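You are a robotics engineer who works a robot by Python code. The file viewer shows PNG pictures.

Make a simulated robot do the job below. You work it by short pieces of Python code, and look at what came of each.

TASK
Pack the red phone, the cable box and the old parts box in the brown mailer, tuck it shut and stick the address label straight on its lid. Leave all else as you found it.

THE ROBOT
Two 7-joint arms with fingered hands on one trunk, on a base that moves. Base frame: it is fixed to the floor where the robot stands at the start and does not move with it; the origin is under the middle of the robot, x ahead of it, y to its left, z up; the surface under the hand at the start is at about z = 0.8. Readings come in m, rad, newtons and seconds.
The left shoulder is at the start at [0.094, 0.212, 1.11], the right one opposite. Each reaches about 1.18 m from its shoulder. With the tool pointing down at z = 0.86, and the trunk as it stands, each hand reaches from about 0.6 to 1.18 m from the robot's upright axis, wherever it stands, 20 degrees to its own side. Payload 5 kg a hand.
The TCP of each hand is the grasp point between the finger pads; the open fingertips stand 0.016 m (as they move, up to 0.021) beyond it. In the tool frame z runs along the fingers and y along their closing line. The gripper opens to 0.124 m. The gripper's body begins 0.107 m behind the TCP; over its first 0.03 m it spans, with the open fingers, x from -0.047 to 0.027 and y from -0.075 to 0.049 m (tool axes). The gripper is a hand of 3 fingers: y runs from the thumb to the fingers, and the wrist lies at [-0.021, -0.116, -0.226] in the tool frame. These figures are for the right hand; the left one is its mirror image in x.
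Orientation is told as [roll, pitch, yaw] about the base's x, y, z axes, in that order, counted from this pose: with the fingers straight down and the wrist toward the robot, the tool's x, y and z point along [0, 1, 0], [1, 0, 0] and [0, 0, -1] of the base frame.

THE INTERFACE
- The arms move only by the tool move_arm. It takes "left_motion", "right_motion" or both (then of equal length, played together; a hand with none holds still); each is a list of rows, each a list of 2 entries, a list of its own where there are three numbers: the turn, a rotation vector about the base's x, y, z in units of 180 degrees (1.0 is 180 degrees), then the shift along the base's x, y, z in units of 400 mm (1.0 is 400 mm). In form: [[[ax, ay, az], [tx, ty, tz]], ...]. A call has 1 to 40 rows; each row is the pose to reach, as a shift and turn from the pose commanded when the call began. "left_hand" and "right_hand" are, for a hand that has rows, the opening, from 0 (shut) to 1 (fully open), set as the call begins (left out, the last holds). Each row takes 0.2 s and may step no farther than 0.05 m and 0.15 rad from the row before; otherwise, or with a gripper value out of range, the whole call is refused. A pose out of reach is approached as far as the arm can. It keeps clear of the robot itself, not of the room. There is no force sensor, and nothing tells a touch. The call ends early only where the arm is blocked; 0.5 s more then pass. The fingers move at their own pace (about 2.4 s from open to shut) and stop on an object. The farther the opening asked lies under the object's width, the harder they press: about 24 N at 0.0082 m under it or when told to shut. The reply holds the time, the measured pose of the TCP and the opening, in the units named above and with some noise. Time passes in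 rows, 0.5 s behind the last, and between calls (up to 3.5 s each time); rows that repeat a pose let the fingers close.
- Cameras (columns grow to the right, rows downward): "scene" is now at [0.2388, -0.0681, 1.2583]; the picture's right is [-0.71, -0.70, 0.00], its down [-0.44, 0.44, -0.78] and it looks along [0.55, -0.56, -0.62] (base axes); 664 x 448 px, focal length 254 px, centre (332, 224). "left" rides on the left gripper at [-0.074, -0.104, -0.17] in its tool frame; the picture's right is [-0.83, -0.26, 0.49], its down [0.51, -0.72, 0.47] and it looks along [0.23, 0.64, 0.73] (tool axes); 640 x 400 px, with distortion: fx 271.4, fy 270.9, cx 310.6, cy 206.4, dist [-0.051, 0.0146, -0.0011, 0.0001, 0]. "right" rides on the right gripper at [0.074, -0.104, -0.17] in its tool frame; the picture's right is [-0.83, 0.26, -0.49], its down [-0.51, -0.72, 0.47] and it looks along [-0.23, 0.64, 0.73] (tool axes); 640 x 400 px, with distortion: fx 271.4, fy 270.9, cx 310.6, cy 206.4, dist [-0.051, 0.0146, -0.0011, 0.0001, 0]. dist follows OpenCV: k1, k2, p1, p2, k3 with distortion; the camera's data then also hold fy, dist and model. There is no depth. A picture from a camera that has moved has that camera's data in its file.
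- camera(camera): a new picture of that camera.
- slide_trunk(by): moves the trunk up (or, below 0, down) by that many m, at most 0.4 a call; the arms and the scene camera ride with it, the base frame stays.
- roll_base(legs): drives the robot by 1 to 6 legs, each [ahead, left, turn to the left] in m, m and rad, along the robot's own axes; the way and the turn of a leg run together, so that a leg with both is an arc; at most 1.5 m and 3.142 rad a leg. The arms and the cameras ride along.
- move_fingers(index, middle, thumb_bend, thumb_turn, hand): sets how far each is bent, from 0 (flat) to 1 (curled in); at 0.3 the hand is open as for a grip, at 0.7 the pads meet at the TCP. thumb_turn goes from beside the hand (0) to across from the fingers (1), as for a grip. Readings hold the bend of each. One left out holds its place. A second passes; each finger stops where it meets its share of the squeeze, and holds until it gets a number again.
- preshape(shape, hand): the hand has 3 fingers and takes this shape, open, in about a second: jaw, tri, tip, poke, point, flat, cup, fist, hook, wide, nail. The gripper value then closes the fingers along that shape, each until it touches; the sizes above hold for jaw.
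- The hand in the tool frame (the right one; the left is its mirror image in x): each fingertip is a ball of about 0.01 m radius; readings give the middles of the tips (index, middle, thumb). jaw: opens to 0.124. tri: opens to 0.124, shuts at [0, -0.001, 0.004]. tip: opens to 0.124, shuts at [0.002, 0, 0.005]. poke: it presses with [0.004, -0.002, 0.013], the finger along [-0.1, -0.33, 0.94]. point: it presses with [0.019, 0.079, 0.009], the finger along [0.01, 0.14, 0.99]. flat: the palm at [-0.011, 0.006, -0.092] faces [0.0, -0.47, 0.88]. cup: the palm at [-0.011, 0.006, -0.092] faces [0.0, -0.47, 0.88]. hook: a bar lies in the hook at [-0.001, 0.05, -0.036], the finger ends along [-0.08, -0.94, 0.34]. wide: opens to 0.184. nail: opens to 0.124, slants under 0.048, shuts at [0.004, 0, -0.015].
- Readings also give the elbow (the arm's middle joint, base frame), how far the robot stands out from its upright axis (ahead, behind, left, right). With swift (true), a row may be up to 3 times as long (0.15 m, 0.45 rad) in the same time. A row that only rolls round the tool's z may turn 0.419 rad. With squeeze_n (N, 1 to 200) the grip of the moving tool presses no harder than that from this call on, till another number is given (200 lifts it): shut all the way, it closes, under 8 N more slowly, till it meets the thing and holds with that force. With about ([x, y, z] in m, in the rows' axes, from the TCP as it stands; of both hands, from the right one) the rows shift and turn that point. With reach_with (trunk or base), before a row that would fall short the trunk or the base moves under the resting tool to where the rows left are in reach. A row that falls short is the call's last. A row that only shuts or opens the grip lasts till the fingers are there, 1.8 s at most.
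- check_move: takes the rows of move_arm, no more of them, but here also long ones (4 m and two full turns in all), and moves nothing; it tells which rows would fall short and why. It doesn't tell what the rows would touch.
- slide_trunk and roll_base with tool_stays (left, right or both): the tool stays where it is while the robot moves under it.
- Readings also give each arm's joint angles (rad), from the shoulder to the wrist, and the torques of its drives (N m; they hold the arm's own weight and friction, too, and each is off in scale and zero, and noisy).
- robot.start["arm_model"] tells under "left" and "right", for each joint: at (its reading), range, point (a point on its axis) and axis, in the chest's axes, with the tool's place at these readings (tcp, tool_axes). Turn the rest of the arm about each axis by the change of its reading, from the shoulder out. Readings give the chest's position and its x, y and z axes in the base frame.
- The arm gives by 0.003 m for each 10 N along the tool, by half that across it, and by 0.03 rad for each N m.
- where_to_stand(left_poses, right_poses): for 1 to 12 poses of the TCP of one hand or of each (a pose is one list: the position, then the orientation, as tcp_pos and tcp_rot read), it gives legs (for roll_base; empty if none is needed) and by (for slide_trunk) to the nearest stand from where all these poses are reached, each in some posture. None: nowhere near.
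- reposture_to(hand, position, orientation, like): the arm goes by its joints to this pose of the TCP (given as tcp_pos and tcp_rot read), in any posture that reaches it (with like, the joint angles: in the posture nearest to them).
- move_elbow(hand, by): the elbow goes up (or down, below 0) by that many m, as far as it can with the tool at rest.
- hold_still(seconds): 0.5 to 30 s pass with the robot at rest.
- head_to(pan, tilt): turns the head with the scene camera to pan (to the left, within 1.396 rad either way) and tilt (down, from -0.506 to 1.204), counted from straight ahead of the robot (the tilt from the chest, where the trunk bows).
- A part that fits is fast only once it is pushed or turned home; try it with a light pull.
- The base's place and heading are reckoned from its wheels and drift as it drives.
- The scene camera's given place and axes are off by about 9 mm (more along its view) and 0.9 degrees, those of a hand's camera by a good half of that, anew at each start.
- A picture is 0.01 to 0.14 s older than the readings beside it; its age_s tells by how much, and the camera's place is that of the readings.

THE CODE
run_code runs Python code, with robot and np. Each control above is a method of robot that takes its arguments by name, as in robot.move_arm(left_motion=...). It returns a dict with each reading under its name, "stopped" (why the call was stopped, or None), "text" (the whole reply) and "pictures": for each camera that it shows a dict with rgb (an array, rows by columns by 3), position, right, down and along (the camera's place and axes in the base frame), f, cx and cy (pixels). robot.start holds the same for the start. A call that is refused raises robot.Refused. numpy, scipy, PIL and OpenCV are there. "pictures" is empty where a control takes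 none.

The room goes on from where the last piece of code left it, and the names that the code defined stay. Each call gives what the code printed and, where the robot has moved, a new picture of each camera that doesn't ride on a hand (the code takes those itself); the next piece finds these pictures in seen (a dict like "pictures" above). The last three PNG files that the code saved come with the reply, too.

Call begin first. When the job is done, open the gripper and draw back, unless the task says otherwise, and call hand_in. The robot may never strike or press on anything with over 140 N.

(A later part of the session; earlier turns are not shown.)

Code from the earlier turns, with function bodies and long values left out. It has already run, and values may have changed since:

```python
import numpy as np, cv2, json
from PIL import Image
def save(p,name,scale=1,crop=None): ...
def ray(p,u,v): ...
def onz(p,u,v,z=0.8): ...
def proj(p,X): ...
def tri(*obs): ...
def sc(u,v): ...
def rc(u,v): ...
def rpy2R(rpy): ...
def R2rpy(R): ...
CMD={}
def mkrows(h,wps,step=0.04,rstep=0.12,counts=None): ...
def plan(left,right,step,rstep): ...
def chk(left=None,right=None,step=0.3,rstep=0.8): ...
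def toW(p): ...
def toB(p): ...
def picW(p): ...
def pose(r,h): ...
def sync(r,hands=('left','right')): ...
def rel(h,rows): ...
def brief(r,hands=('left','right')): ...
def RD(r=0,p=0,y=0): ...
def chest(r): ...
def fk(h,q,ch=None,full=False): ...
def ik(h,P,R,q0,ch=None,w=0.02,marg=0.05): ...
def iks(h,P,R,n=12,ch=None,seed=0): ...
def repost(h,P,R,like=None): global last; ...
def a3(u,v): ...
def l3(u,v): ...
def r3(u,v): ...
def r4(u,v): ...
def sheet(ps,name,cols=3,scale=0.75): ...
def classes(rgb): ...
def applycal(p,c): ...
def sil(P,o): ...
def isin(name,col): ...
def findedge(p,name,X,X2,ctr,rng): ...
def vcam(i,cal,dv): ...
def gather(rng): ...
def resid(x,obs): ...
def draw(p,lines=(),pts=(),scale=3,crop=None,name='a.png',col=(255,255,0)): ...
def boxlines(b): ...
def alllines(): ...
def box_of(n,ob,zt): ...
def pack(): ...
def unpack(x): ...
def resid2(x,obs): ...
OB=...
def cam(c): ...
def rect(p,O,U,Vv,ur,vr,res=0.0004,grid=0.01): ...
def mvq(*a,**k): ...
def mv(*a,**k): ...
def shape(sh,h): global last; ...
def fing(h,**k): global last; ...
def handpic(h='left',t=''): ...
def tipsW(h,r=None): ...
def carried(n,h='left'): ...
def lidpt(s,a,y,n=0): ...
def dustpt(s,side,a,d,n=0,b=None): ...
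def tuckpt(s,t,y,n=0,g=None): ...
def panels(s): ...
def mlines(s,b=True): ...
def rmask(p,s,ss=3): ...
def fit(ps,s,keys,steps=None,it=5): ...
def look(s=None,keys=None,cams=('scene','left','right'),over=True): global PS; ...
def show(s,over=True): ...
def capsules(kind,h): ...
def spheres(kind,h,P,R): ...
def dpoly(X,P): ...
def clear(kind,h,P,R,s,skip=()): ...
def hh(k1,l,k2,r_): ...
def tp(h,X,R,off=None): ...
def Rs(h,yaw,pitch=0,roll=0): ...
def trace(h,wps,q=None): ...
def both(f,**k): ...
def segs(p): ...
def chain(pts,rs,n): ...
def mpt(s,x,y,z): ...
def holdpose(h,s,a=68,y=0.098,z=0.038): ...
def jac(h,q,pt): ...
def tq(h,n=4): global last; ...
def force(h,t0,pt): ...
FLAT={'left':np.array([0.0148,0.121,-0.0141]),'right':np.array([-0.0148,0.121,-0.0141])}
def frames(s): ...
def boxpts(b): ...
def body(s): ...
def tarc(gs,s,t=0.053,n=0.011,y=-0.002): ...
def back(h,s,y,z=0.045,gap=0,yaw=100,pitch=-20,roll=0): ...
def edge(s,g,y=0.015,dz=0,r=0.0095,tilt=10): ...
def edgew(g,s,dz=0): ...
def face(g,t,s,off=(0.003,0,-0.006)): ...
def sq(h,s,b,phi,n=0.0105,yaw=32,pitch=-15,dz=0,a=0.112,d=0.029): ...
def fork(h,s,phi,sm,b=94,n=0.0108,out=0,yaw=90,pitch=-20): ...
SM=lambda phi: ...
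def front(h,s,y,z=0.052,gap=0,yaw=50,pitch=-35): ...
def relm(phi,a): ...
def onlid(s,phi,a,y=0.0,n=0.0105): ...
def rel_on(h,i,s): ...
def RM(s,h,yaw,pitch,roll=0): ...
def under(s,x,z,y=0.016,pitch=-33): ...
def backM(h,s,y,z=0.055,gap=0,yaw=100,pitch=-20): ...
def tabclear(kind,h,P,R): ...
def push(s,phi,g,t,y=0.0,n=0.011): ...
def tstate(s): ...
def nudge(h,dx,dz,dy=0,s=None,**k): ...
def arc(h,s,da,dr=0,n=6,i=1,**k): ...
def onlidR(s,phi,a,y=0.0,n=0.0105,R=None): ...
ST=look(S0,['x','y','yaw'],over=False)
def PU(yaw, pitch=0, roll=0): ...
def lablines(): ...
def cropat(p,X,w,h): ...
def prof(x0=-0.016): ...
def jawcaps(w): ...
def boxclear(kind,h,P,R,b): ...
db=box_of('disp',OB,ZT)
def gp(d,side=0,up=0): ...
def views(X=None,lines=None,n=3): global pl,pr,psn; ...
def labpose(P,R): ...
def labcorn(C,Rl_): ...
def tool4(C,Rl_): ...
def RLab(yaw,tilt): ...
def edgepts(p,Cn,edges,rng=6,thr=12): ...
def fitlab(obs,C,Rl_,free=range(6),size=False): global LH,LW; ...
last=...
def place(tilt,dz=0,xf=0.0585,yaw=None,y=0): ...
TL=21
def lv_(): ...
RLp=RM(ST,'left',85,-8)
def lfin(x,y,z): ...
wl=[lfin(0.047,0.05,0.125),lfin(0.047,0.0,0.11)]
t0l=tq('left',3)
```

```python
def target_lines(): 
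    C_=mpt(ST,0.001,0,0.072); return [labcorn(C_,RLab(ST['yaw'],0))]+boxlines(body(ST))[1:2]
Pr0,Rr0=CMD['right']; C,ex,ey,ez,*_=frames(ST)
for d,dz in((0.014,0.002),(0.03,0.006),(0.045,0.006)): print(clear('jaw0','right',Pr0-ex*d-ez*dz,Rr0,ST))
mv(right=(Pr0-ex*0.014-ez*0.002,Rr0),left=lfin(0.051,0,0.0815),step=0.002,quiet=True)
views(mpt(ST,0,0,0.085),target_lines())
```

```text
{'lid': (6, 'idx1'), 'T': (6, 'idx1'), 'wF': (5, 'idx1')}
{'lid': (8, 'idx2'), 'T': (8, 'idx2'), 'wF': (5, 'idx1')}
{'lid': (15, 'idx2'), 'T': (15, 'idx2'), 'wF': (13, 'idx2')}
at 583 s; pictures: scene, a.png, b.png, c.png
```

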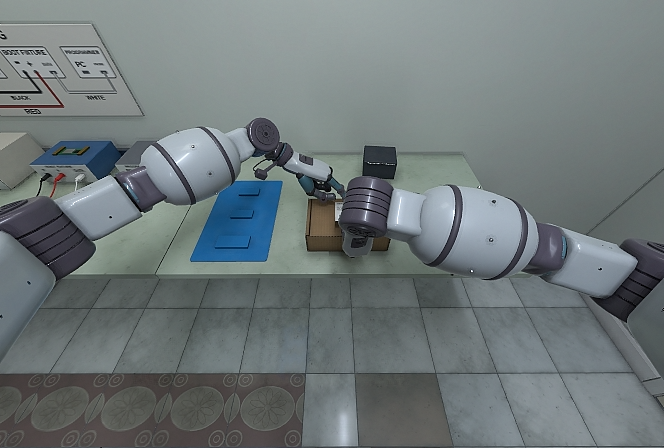

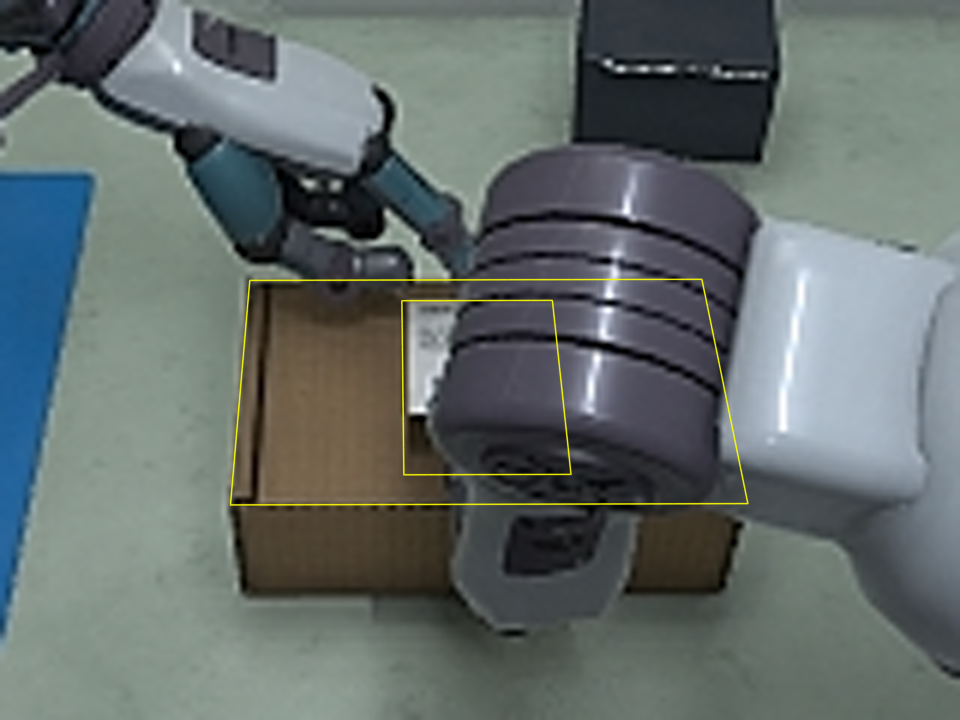

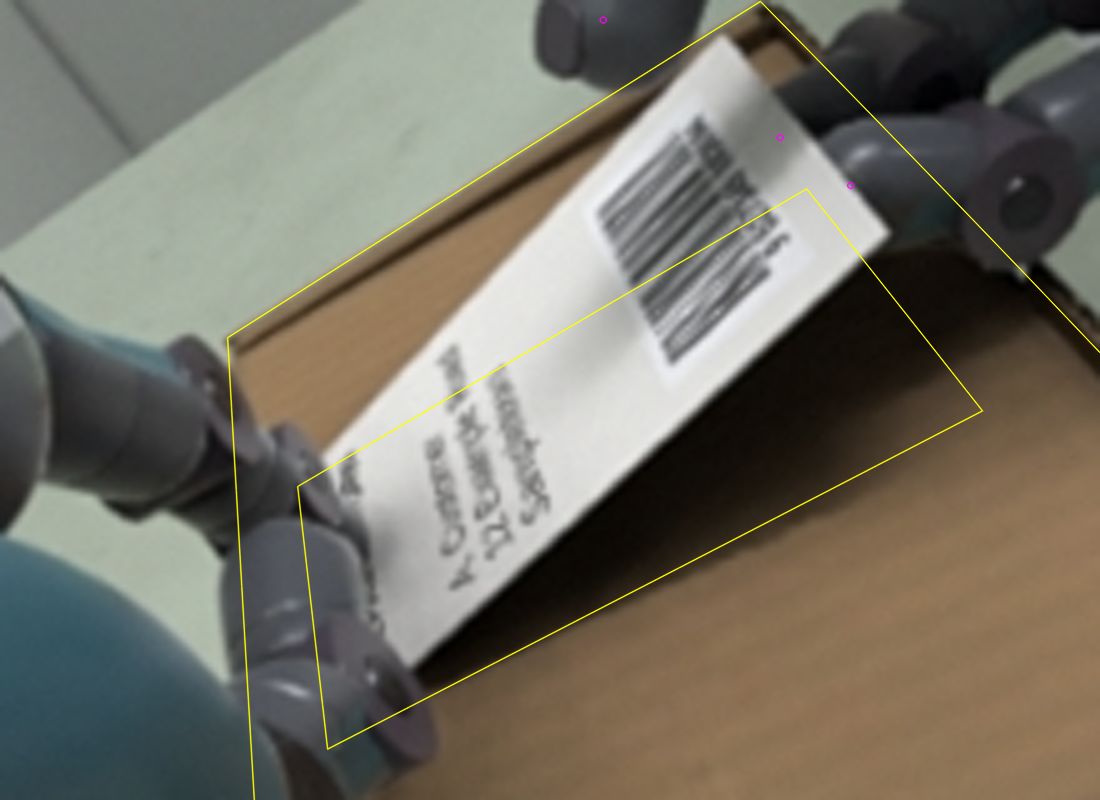

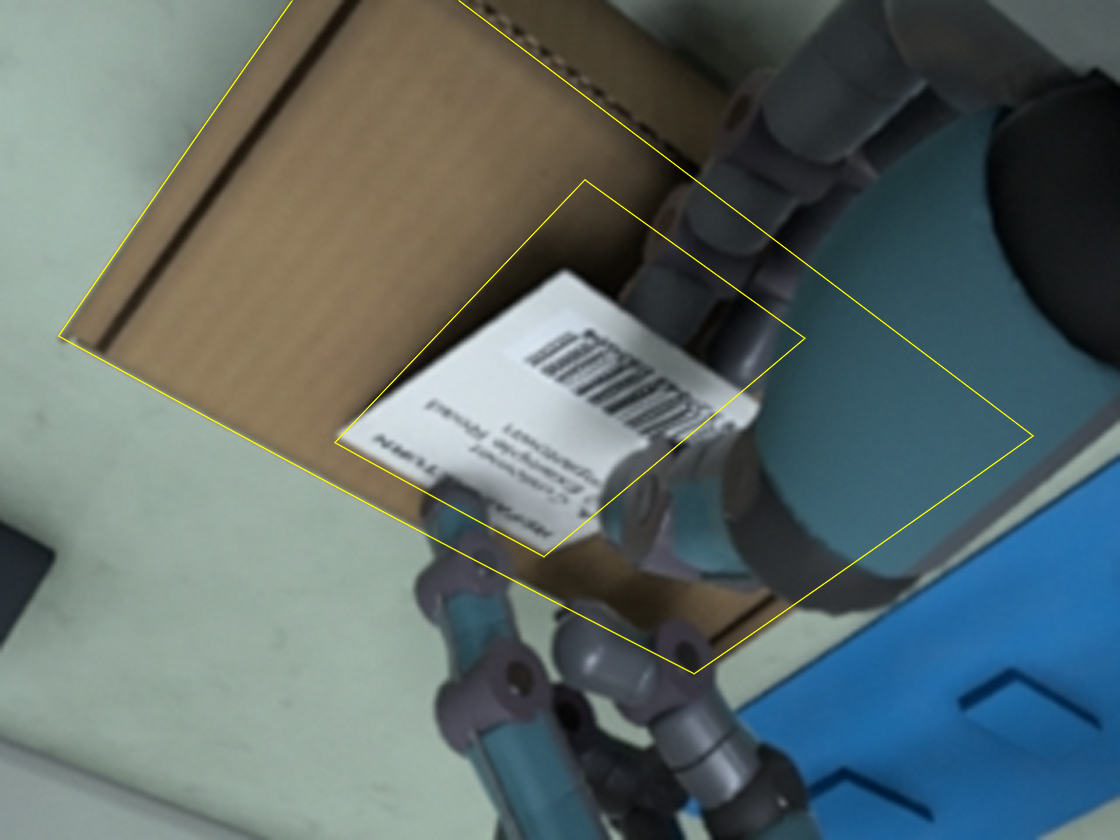

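```python
mv(right=[(Pr0-ex*0.03-ez*0.007,Rr0),(Pr0-ex*0.05-ez*0.007,Rr0)],left=[lfin(0.051,0,0.081),lfin(0.051,0,0.0805)],step=0.002,quiet=True)
views(mpt(ST,0,0,0.085),target_lines())
```

```text
at 588 s; pictures: scene, a.png, b.png, c.png
```

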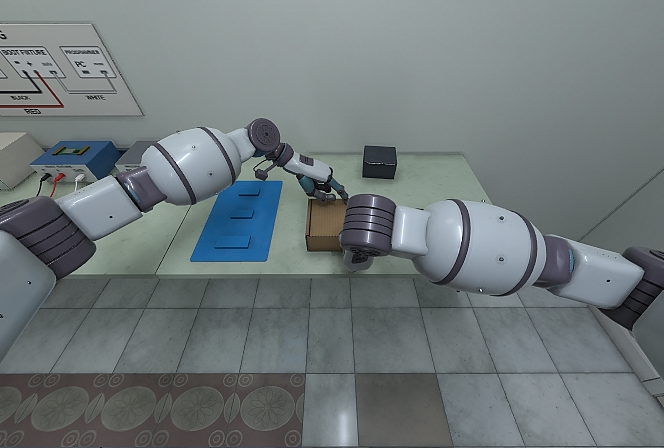

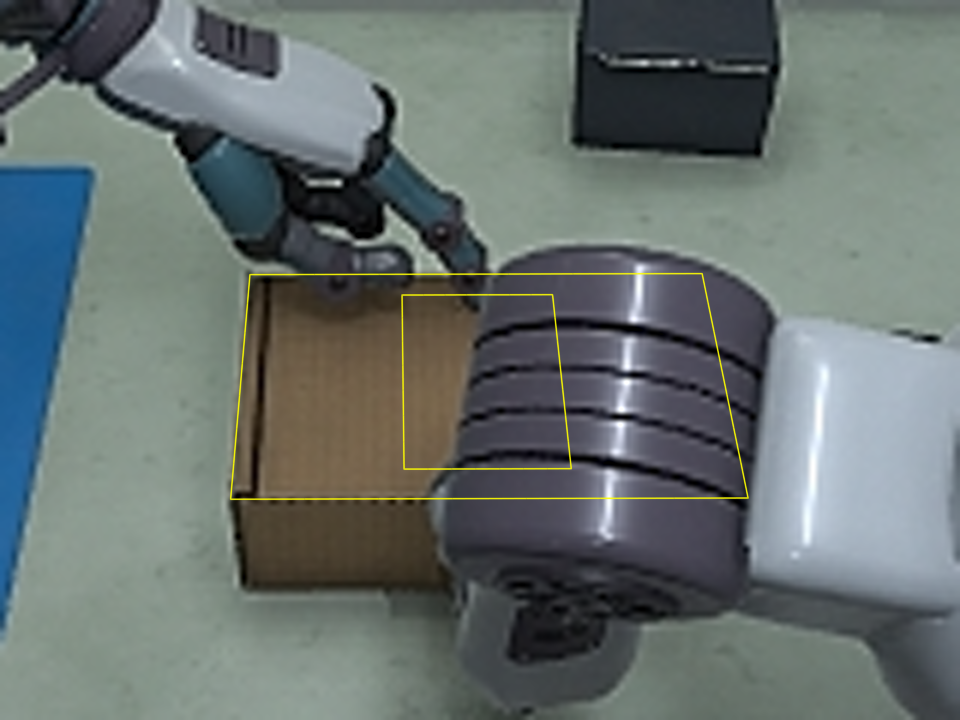

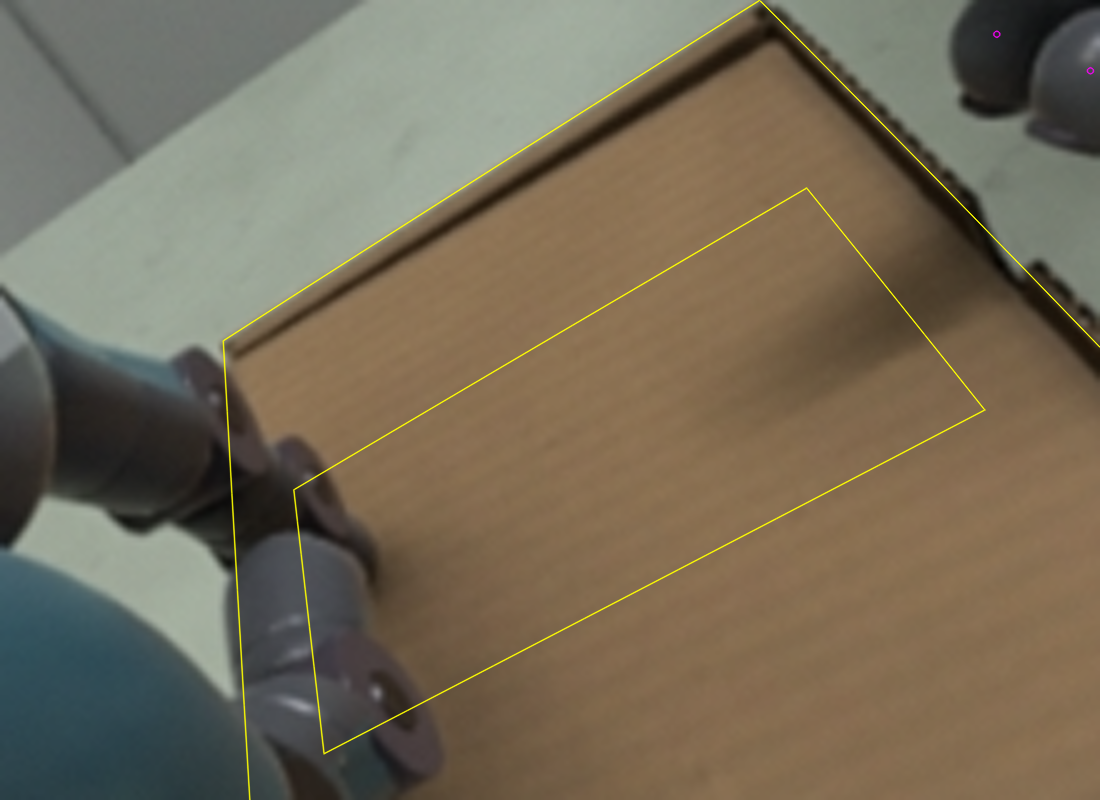

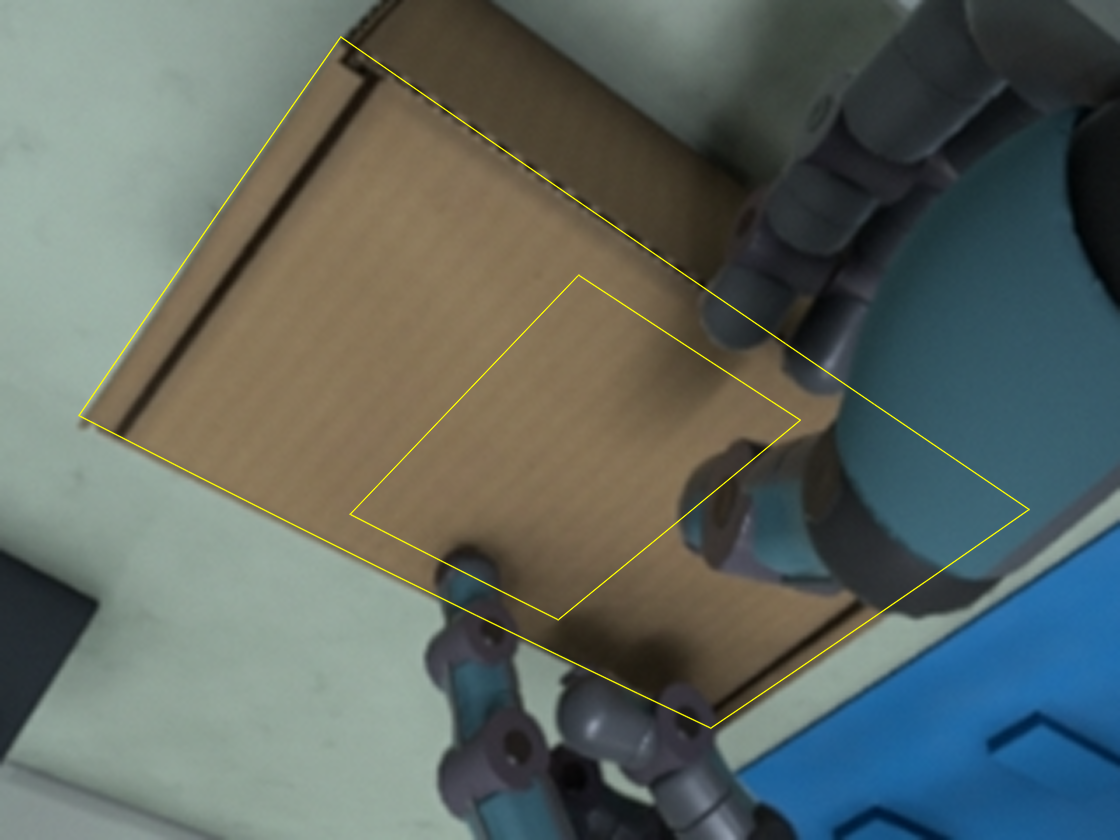

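```python
pl=cam('left'); pr=cam('right'); psn=cam('scene')
draw(psn,[],[],scale=2,name='a.png'); draw(pl,[],[],scale=2,name='b.png'); draw(pr,[],[],scale=2,name='c.png')
F=force('left',t0l,tipsW('left')[0]); print(tipsW('left')[0].round(4))
```

```text
dtau [-1.2 -1.4 -1.3 -0.6 -0.2 -0.1  0. ] F [-0.1 -0.9 -0.6]
[ 0.774  -0.0461  0.8813]
at 590 s; pictures: scene, a.png, b.png, c.png
```

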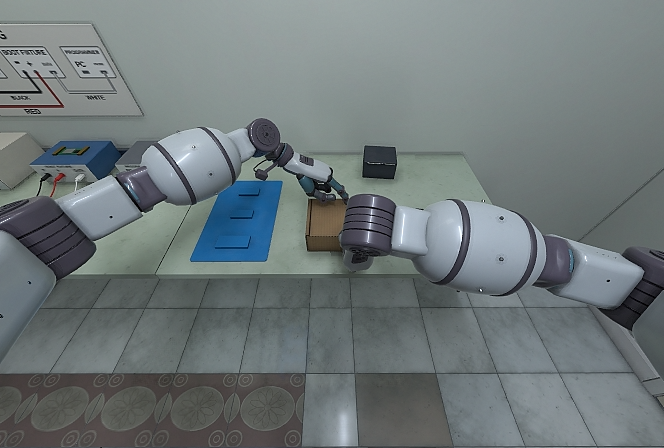

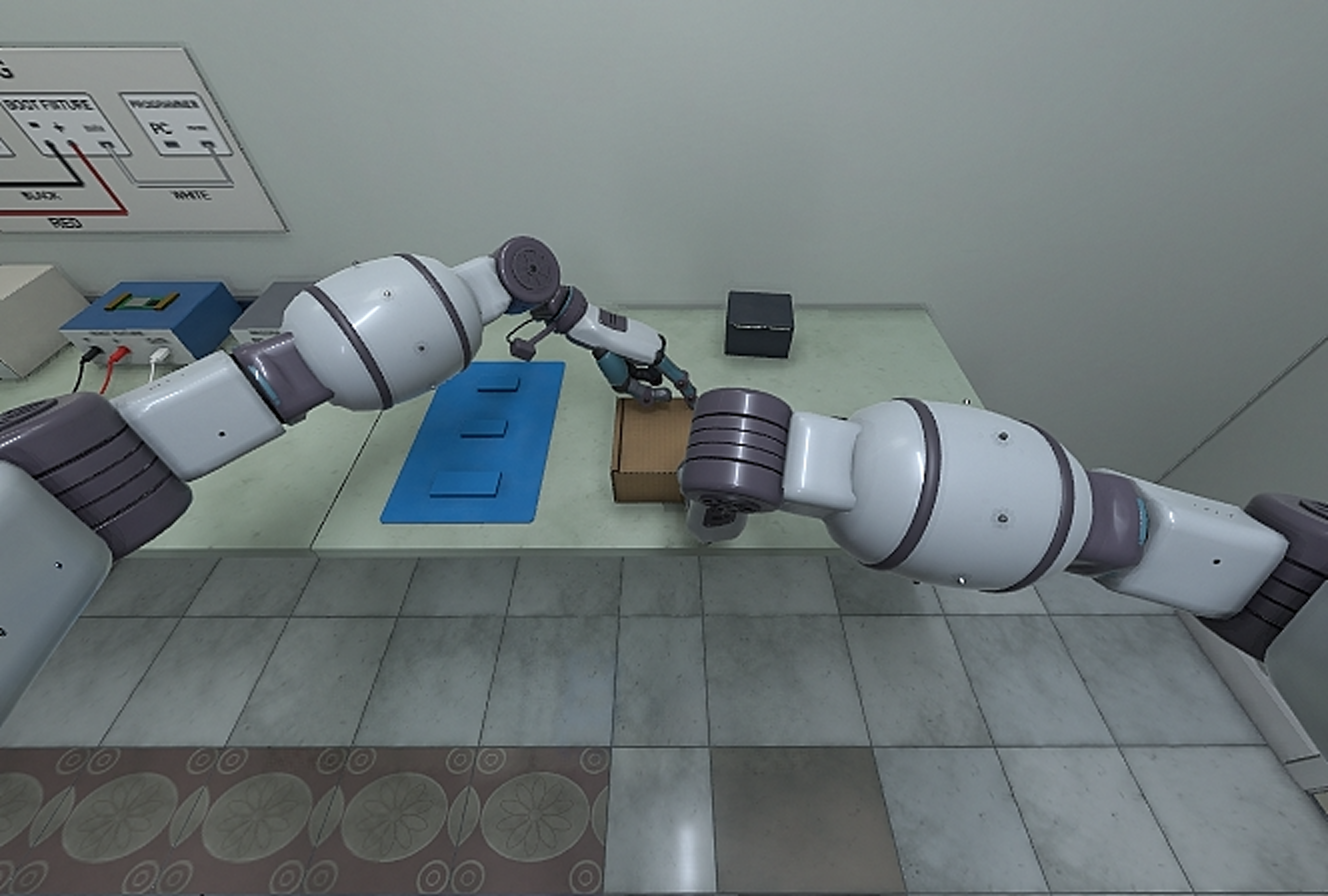

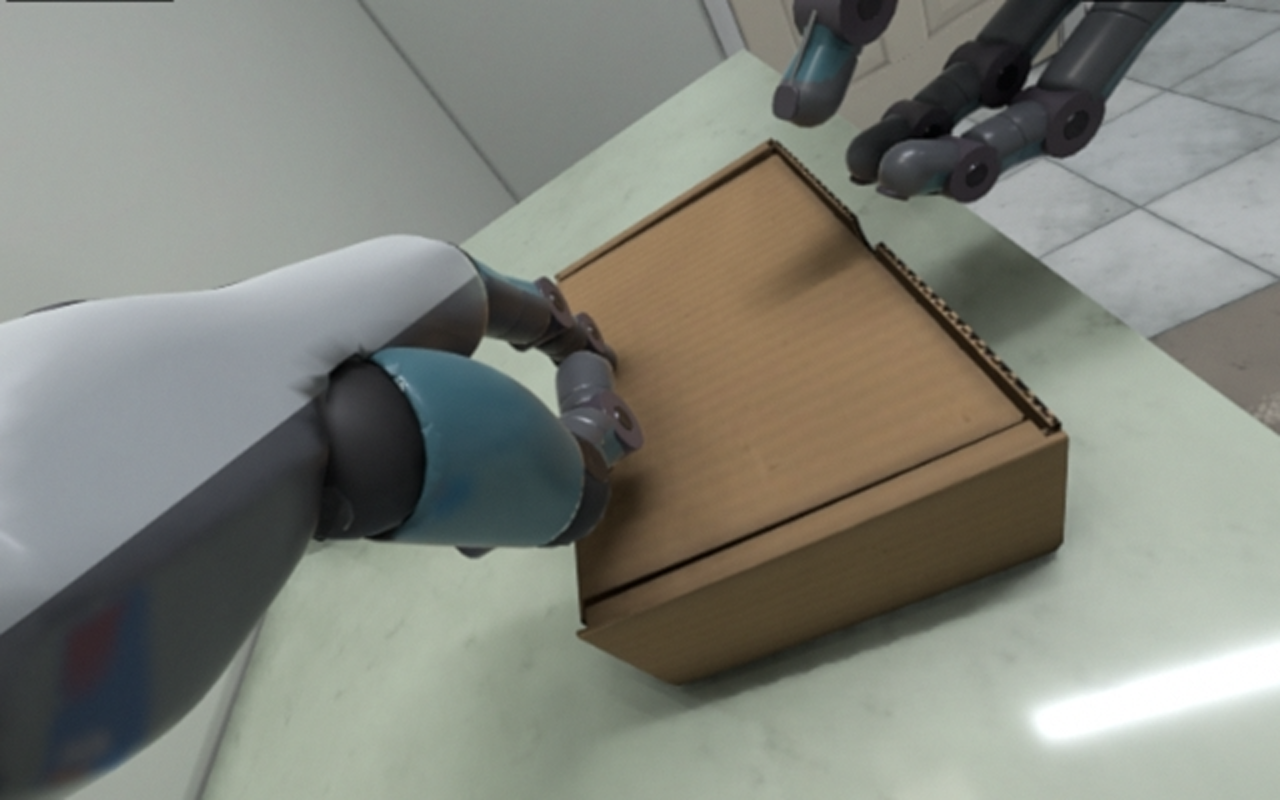

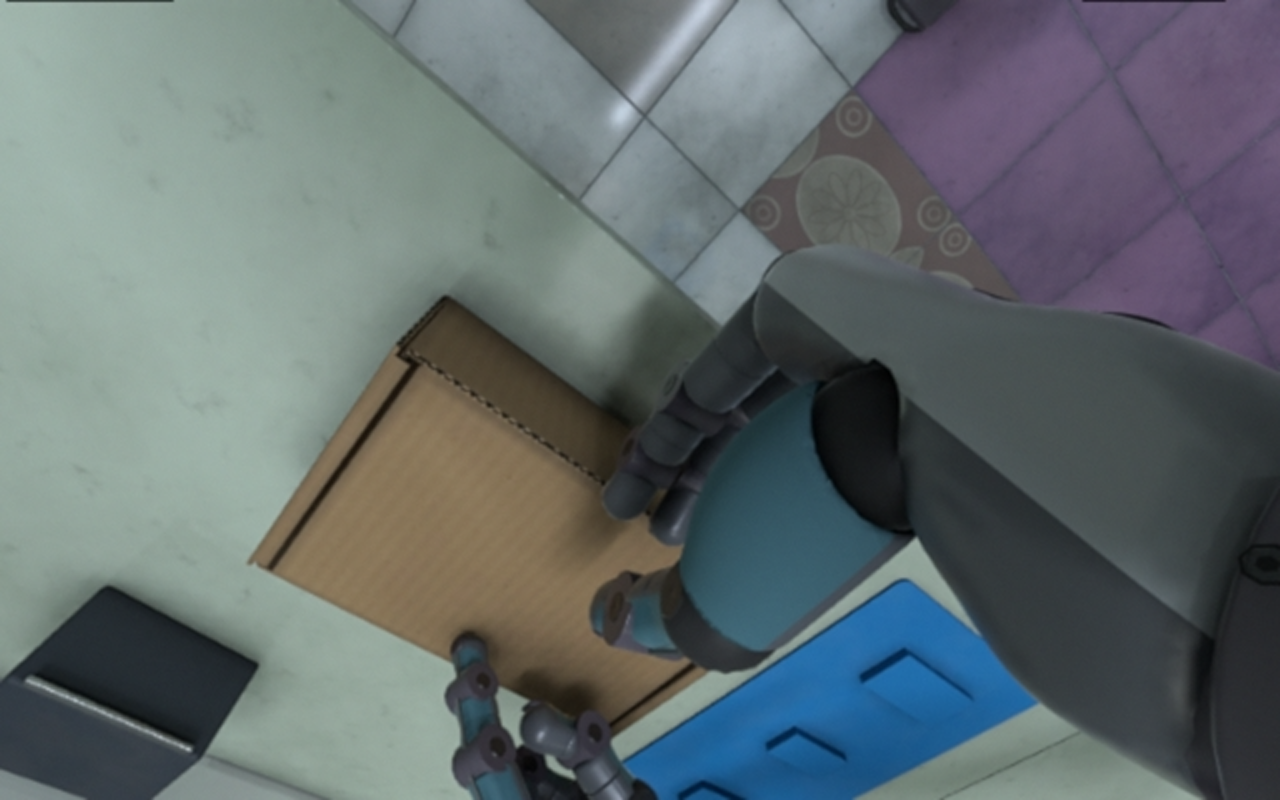

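```python
mv(left=lfin(0.051,0,0.10),step=0.003,quiet=True)
pa=cam('right')
mv(left=[lfin(0.04,0.05,0.15),lfin(0.02,0.16,0.19)],right=[(Pr0-ex*0.055+ez*0.05,Rr0),(np.array([0.70,-0.28,1.03]),PU(15,20))],step=0.025)
pl=cam('left'); pr=cam('right'); psn=cam('scene')
draw(psn,[],[],scale=2,name='a.png'); draw(pl,[],[],scale=2,name='b.png'); draw(pr,[],[],scale=2,name='c.png')
```

```text
left pos [0.7538 0.1925 0.9784] rpy [ -0.1  -8.  -84.5] w 0.119 err [ 0.0006  0.0001 -0.0007] rerr [ 0.   0.1 -0.1] j [1.623, 0.876, -1.183, 1.527, 1.963, -1.171, -0.993] elb [0.3778 0.5566 1.1595]
right pos [ 0.6993 -0.2799  1.0289] rpy [  -0.2   69.7 -165.2] w 0.0291 err [-0.0007  0.0001 -0.0011] rerr [-0.   0.3 -0.1] j [1.478, 1.201, -1.101, 2.222, 1.028, -1.234, -2.377] elb [ 0.2519 -0.646   1.1838]
t 594.7 stopped None
at 595 s; pictures: scene, a.png, b.png, c.png
```

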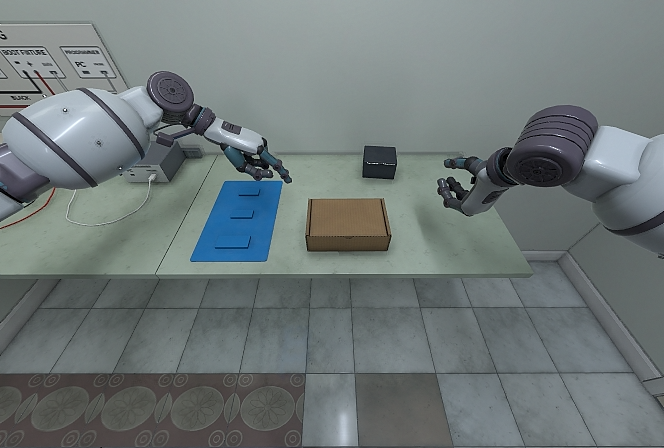

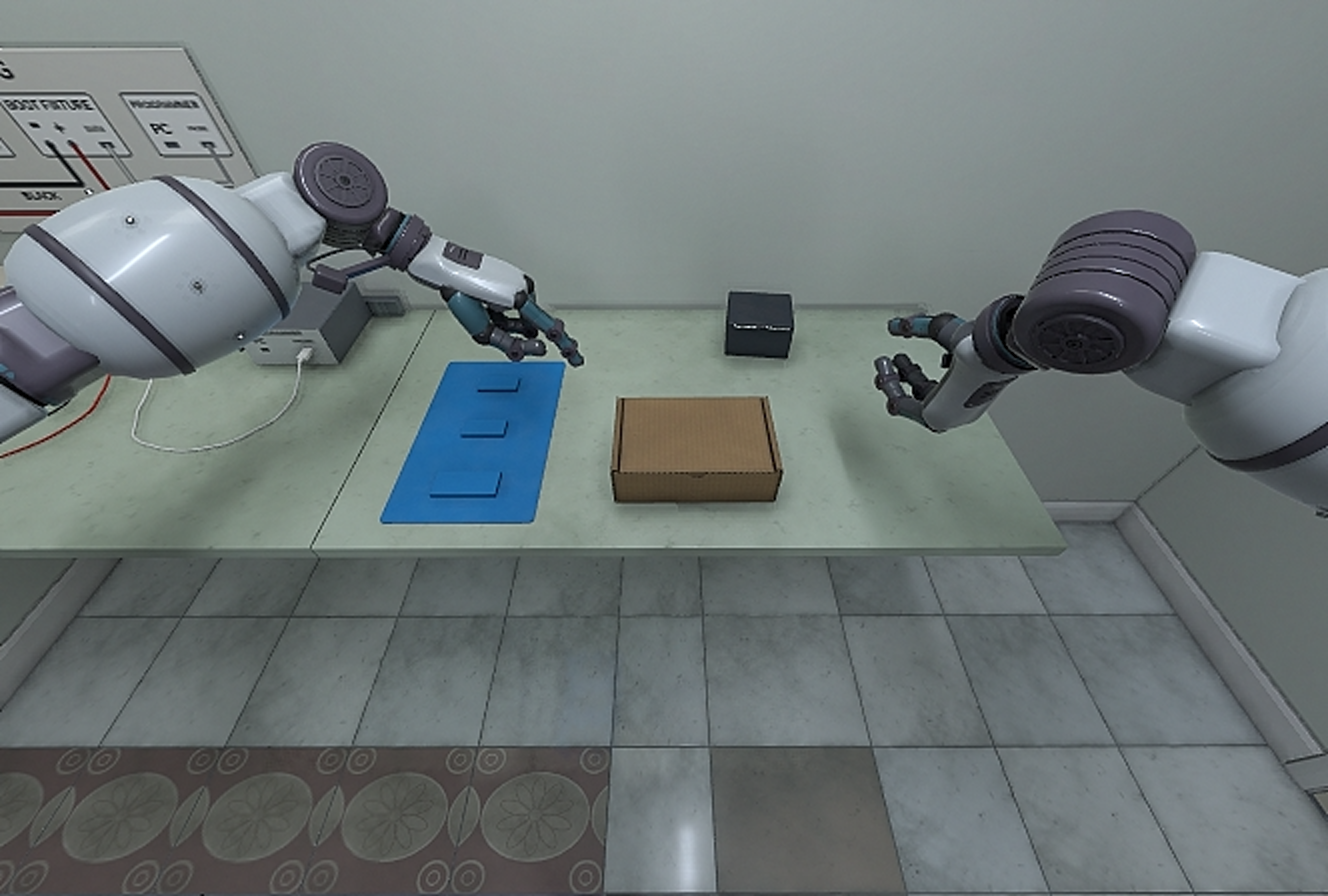

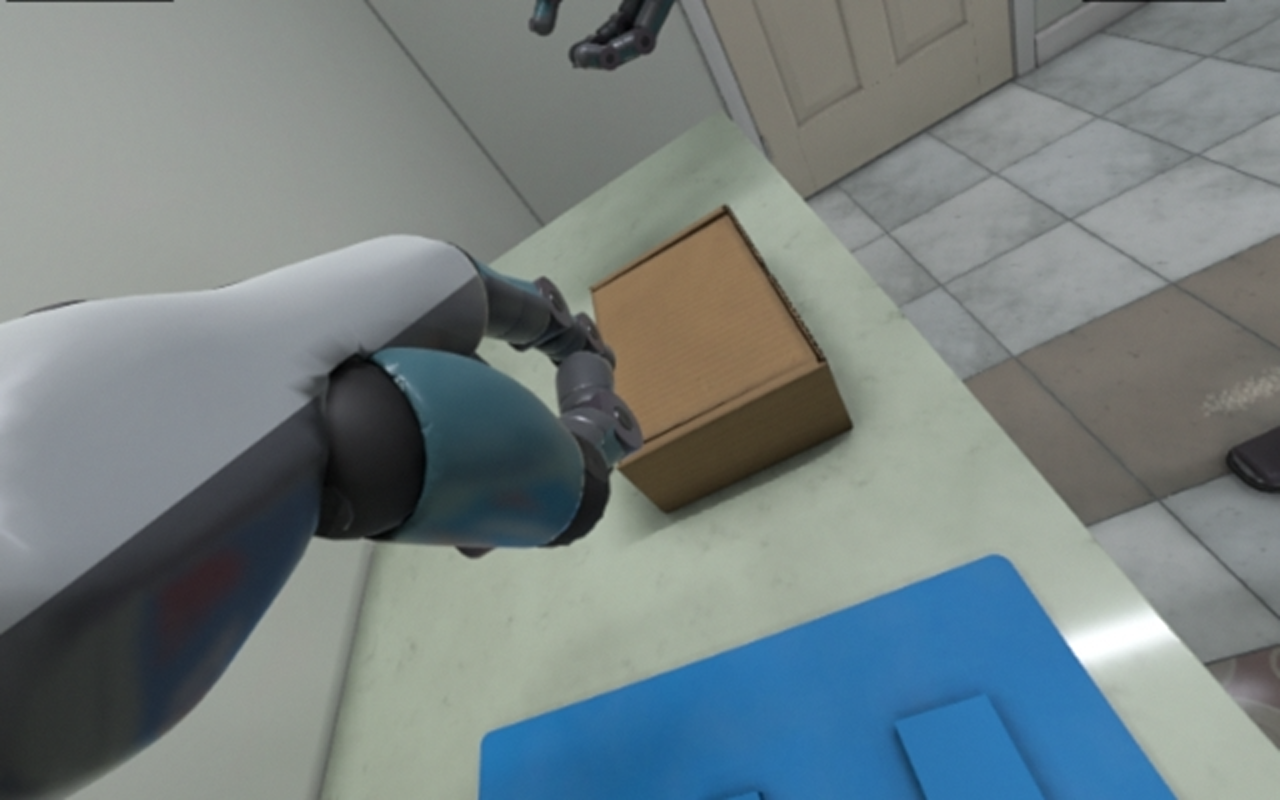

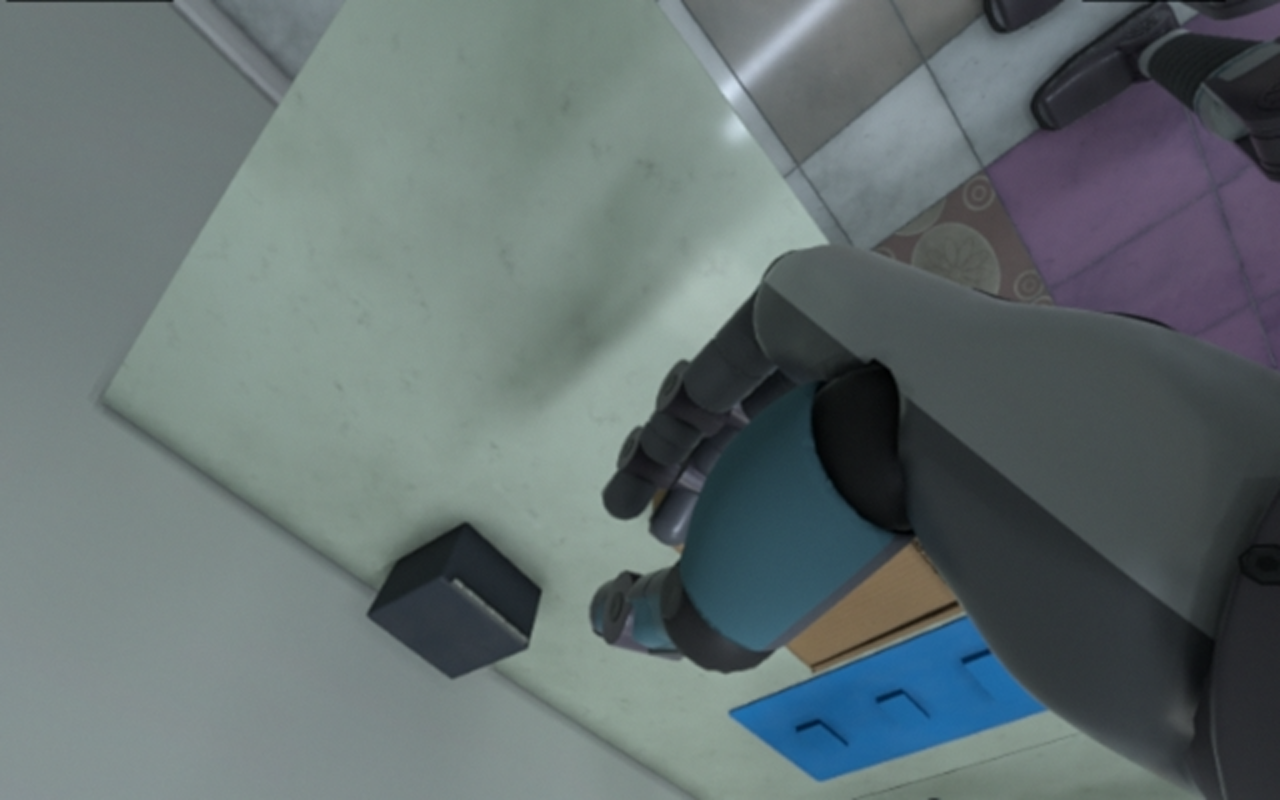

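```python
ims=[]
for pan,tilt in [(1.2,1.0),(0,1.2),(-1.2,1.0),(0.7,0.6)]:
    last=robot.head_to(pan=pan,tilt=tilt); ims.append(cam('scene')['rgb'])
last=robot.head_to(pan=0,tilt=0.85)
Image.fromarray(np.vstack([np.hstack(ims[:2]),np.hstack(ims[2:])])).save('a.png')
draw(pa,[],[],scale=2,name='b.png')
```

```text
at 604 s; pictures: scene, a.png, b.png
```

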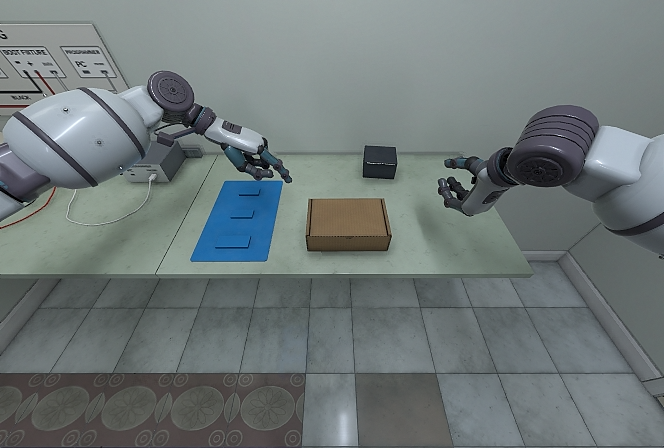

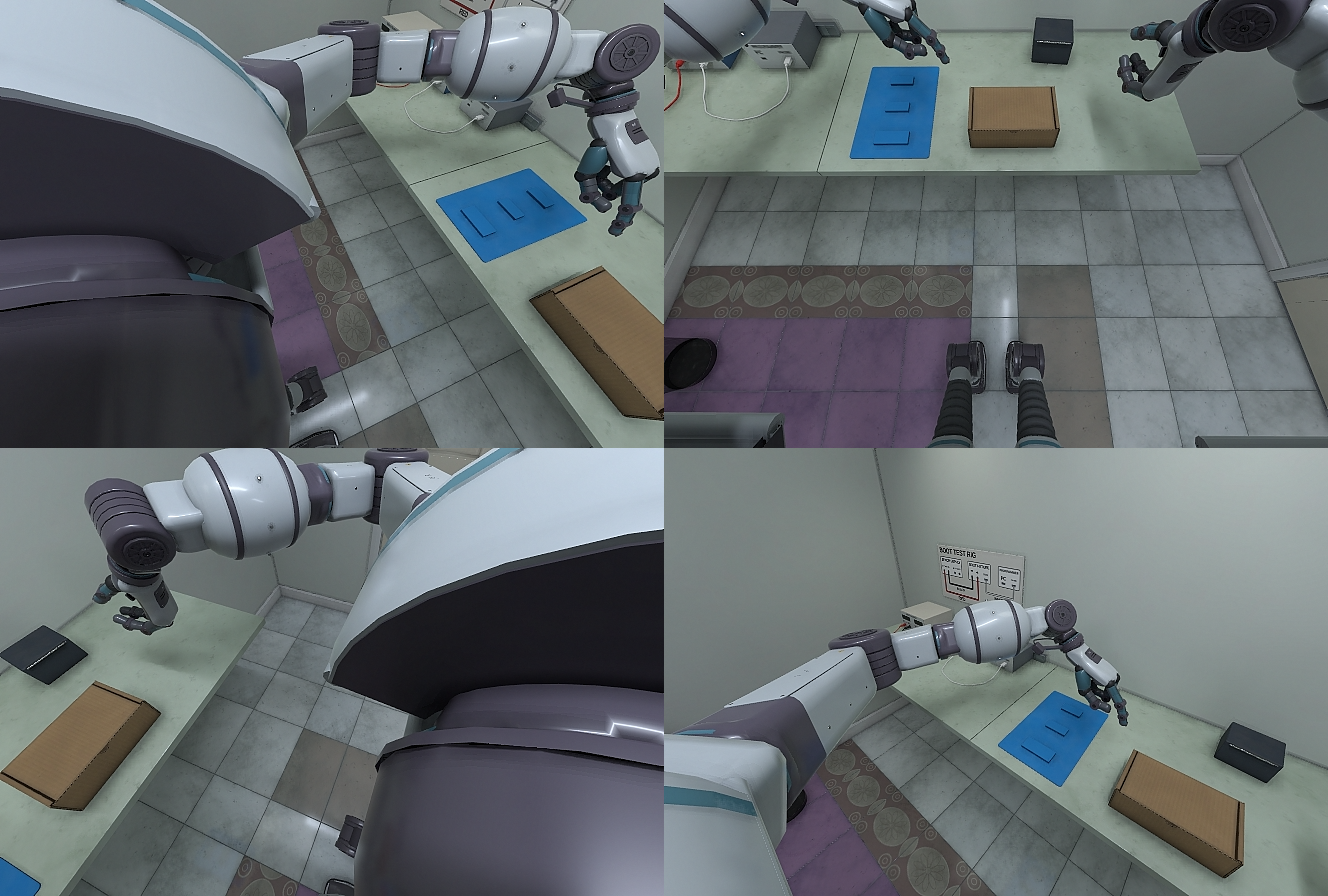

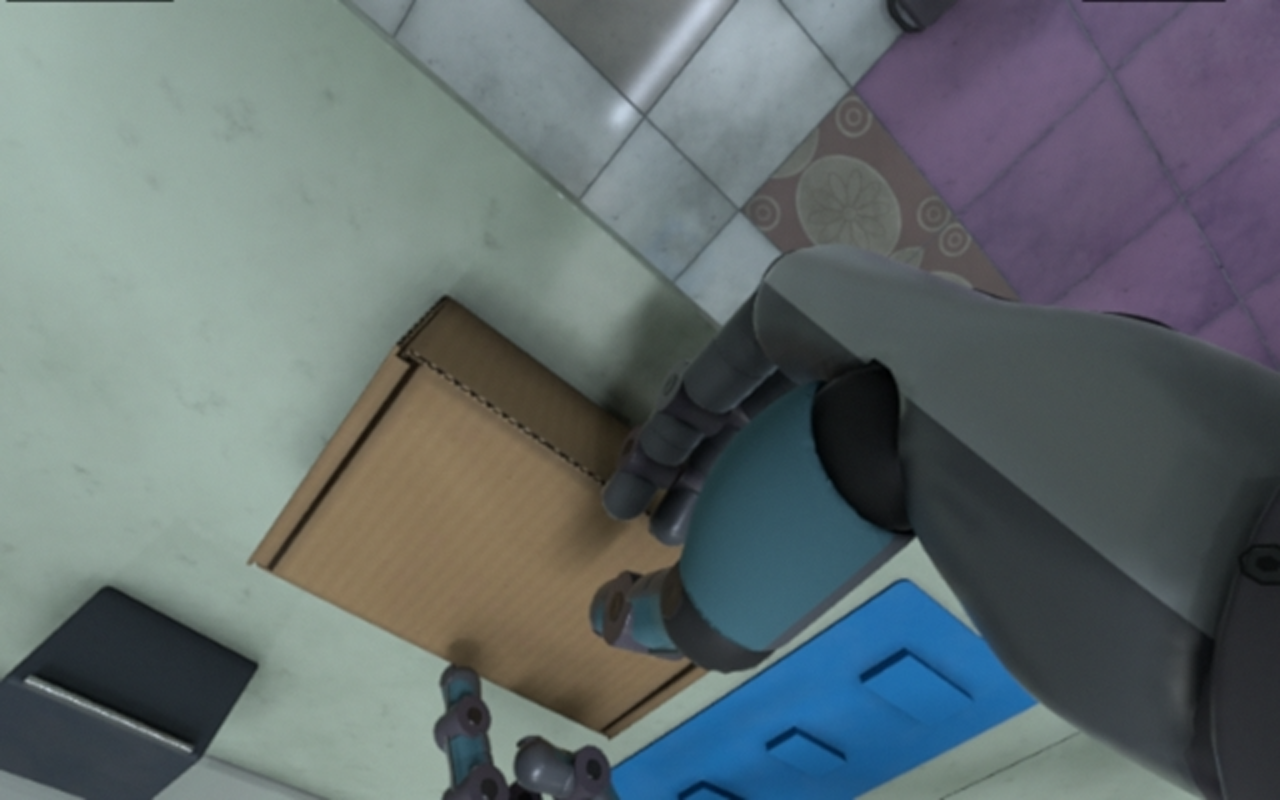

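```python
ST=look(dict(ST,phi=0),['x','y','yaw'],cams=('scene','left'),over=False)
P2=np.array([0.76,-0.30,1.04]); R2=Rs('right',70,-15)
q0=np.array(last['right_joint angles']); q2,_,_=ik('right',P2,R2,np.array([1.5,1.0,-1.05,1.7,1.8,-1.0,-0.9])); print(q0.round(2),q2.round(2))
for f in np.linspace(0,1,6): print(fk('right',q0+(q2-q0)*f)[0].round(3))
print(OB['parts'],OB['cable'],OB['phone'])
```

```text
{'x': 0.723, 'y': -0.0465, 'yaw': 1.1438, 'phi': 0.0, 'bL': 89.0, 'bR': 89.0, 'g': 90.0, 'tilt': 0.0} 134
[ 1.48  1.2  -1.1   2.22  1.03 -1.23 -2.38] [ 1.51  1.06 -0.97  1.57  2.01 -1.11 -0.91]
[ 0.701 -0.281  1.03 ]
[ 0.719 -0.302  1.011]
[ 0.73  -0.314  0.999]
[ 0.737 -0.316  0.997]
[ 0.746 -0.309  1.01 ]
[ 0.76 -0.3   1.04]
[0.9073 0.3081 0.0202 0.0543 0.1004 0.0157] [0.7951 0.2956 0.0531 0.0511 0.1095 0.0182] [0.6723 0.3024 0.0722 0.0694 0.1467 0.0123]
at 604 s; pictures: a.png, b.png
```

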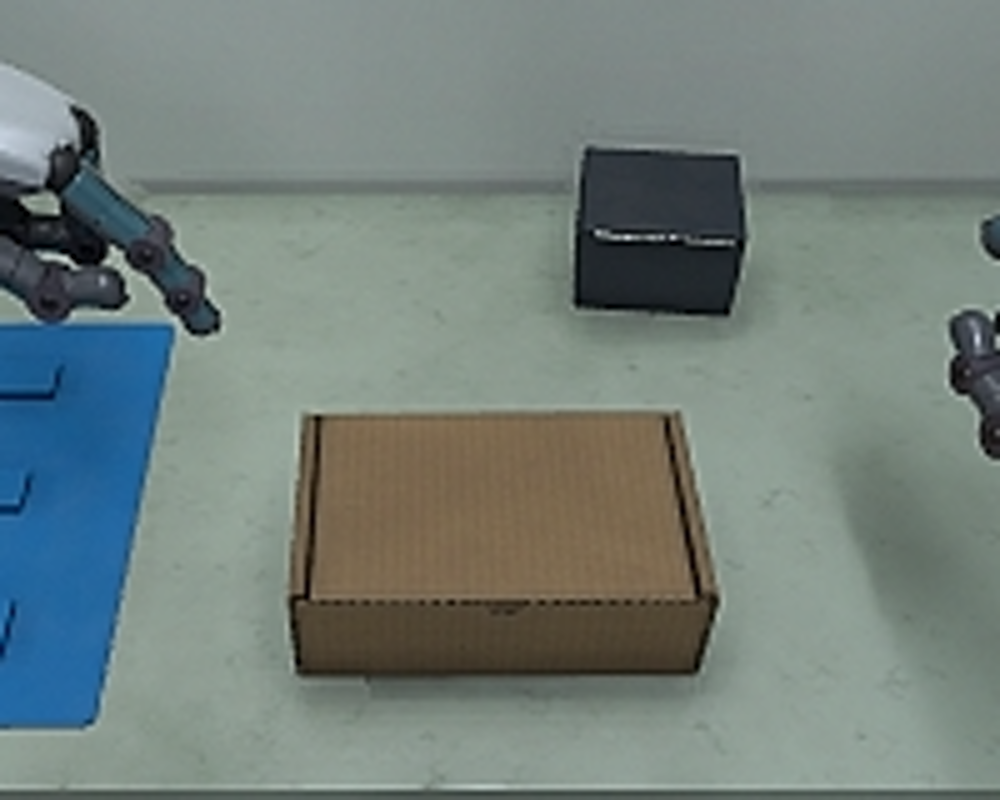

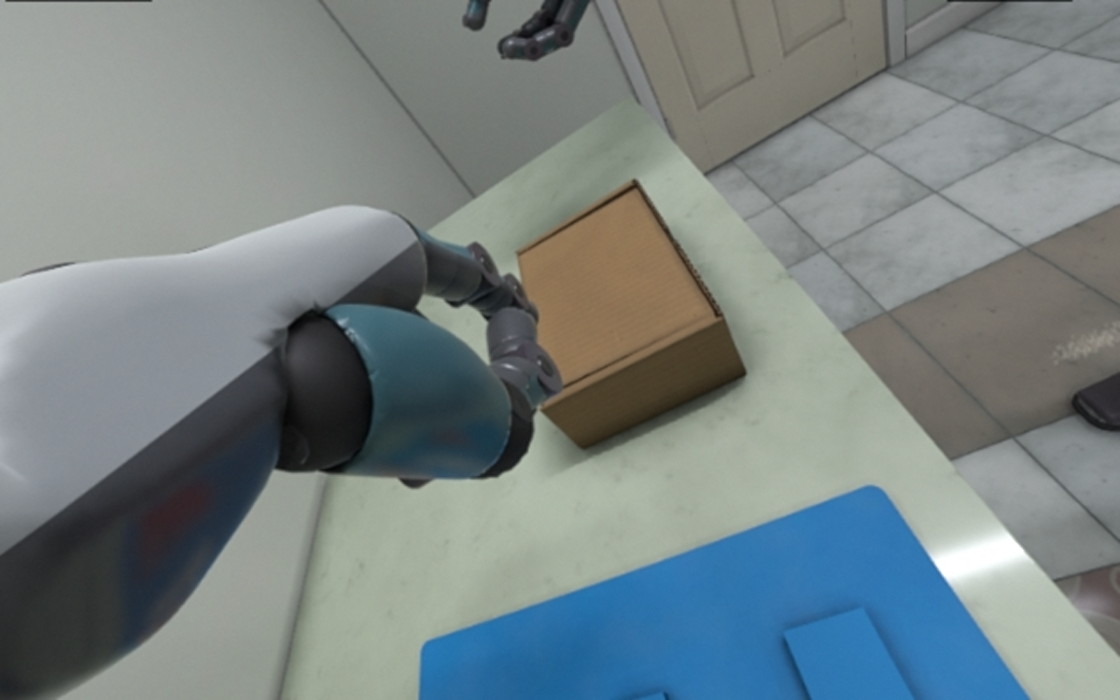

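```python
ST.update(yaw=0.8)
repost('right',P2,R2,like=q2)
shape('point','right')
S0=dict(ST); RP=RM(S0,'left',22,-25)
wl=[(np.array([0.68,0.20,0.99]),Rs('left',65,-15)),(np.array([0.58,0.17,0.95]),Rs('left',42,-22))]
wr=[backM('right',S0,-0.08,0.17,0.03,90,-15),backM('right',S0,0.0,0.15,0.02,100,-15)]
mv(left=wl,right=wr,quiet=True)
shape('flat','left')
def lf(x,y,z): return tp('left',mpt(S0,x,y,z),RP,FLAT['left'])
w=backM('right',S0,0.0,0.058,0.010,102,-15); print(clear('point','right',*w,S0),boxclear('point','right',*w,db)); trace('right',[w]); trace('left',[lf(-0.12,0.06,0.10),lf(-0.085,0,0.068)])
mv(left=lf(-0.12,0.07,0.10),right=w,step=0.025)
ST=look(ST,['x','y','yaw']); print(last['left_fingertips'])
Image.fromarray(rect(PS['left'],mpt(ST,-0.075,0,0),-frames(ST)[2],[0,0,1],(-0.06,0.06),(0.03,0.09),res=0.00012,grid=0.005)).save('a.png')
```

```text
right pos [ 0.7596 -0.2999  1.0419] rpy [  0.1 -15.   70. ] w 0.0291 err [-0.0004  0.0001  0.0019] rerr [ 0.  0. -0.] j [1.464, 1.037, -0.888, 1.566, 1.977, -1.147, -0.888] elb [ 0.3103 -0.612   1.1477]
t 606.4 stopped None
{'lid': (11, 'idx1'), 'wB': (9, 'idx2')} (114, 'mid2')
right [ 1.54  0.39 -1.03  0.76  1.94 -1.48 -1.6 ] marg 0.53 0.0 0.0
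left [ 0.73  0.86 -1.11  2.42 -0.29 -1.09  1.11] marg 0.09 0.0 0.0
left [ 0.78  0.69 -1.15  2.27 -0.31 -1.1   1.07] marg 0.24 0.0 0.0
left pos [0.4956 0.0462 0.8226] rpy [ -0.2 -25.  -21.2] w 0.0 err [ 0.0005 -0.0006 -0.0005] rerr [-0.1  0.1 -0.1] j [0.754, 0.892, -1.145, 2.426, -0.3, -1.073, 1.152] elb [0.1806 0.5614 0.9642]
right pos [ 0.8518 -0.1152  0.8383] rpy [ -0.2 -15.1 102.9] w 0.0001 err [-0.0012 -0.0007  0.0005] rerr [ 0.1 -0.2  0. ] j [1.532, 0.391, -1.025, 0.759, 1.937, -1.477, -1.604] elb [ 0.4796 -0.3673  1.0824]
t 613.4 stopped None
{'x': 0.7245, 'y': -0.0465, 'yaw': 0.8938, 'phi': 0.0, 'bL': 89.0, 'bR': 89.0, 'g': 90.0, 'tilt': 0.0} 307
[[-0.0161, 0.1146, -0.0268], [0.0147, 0.1312, -0.0242], [-0.0509, 0.0693, -0.0583]]
at 613 s; pictures: scene, b.png, c.png, a.png
```

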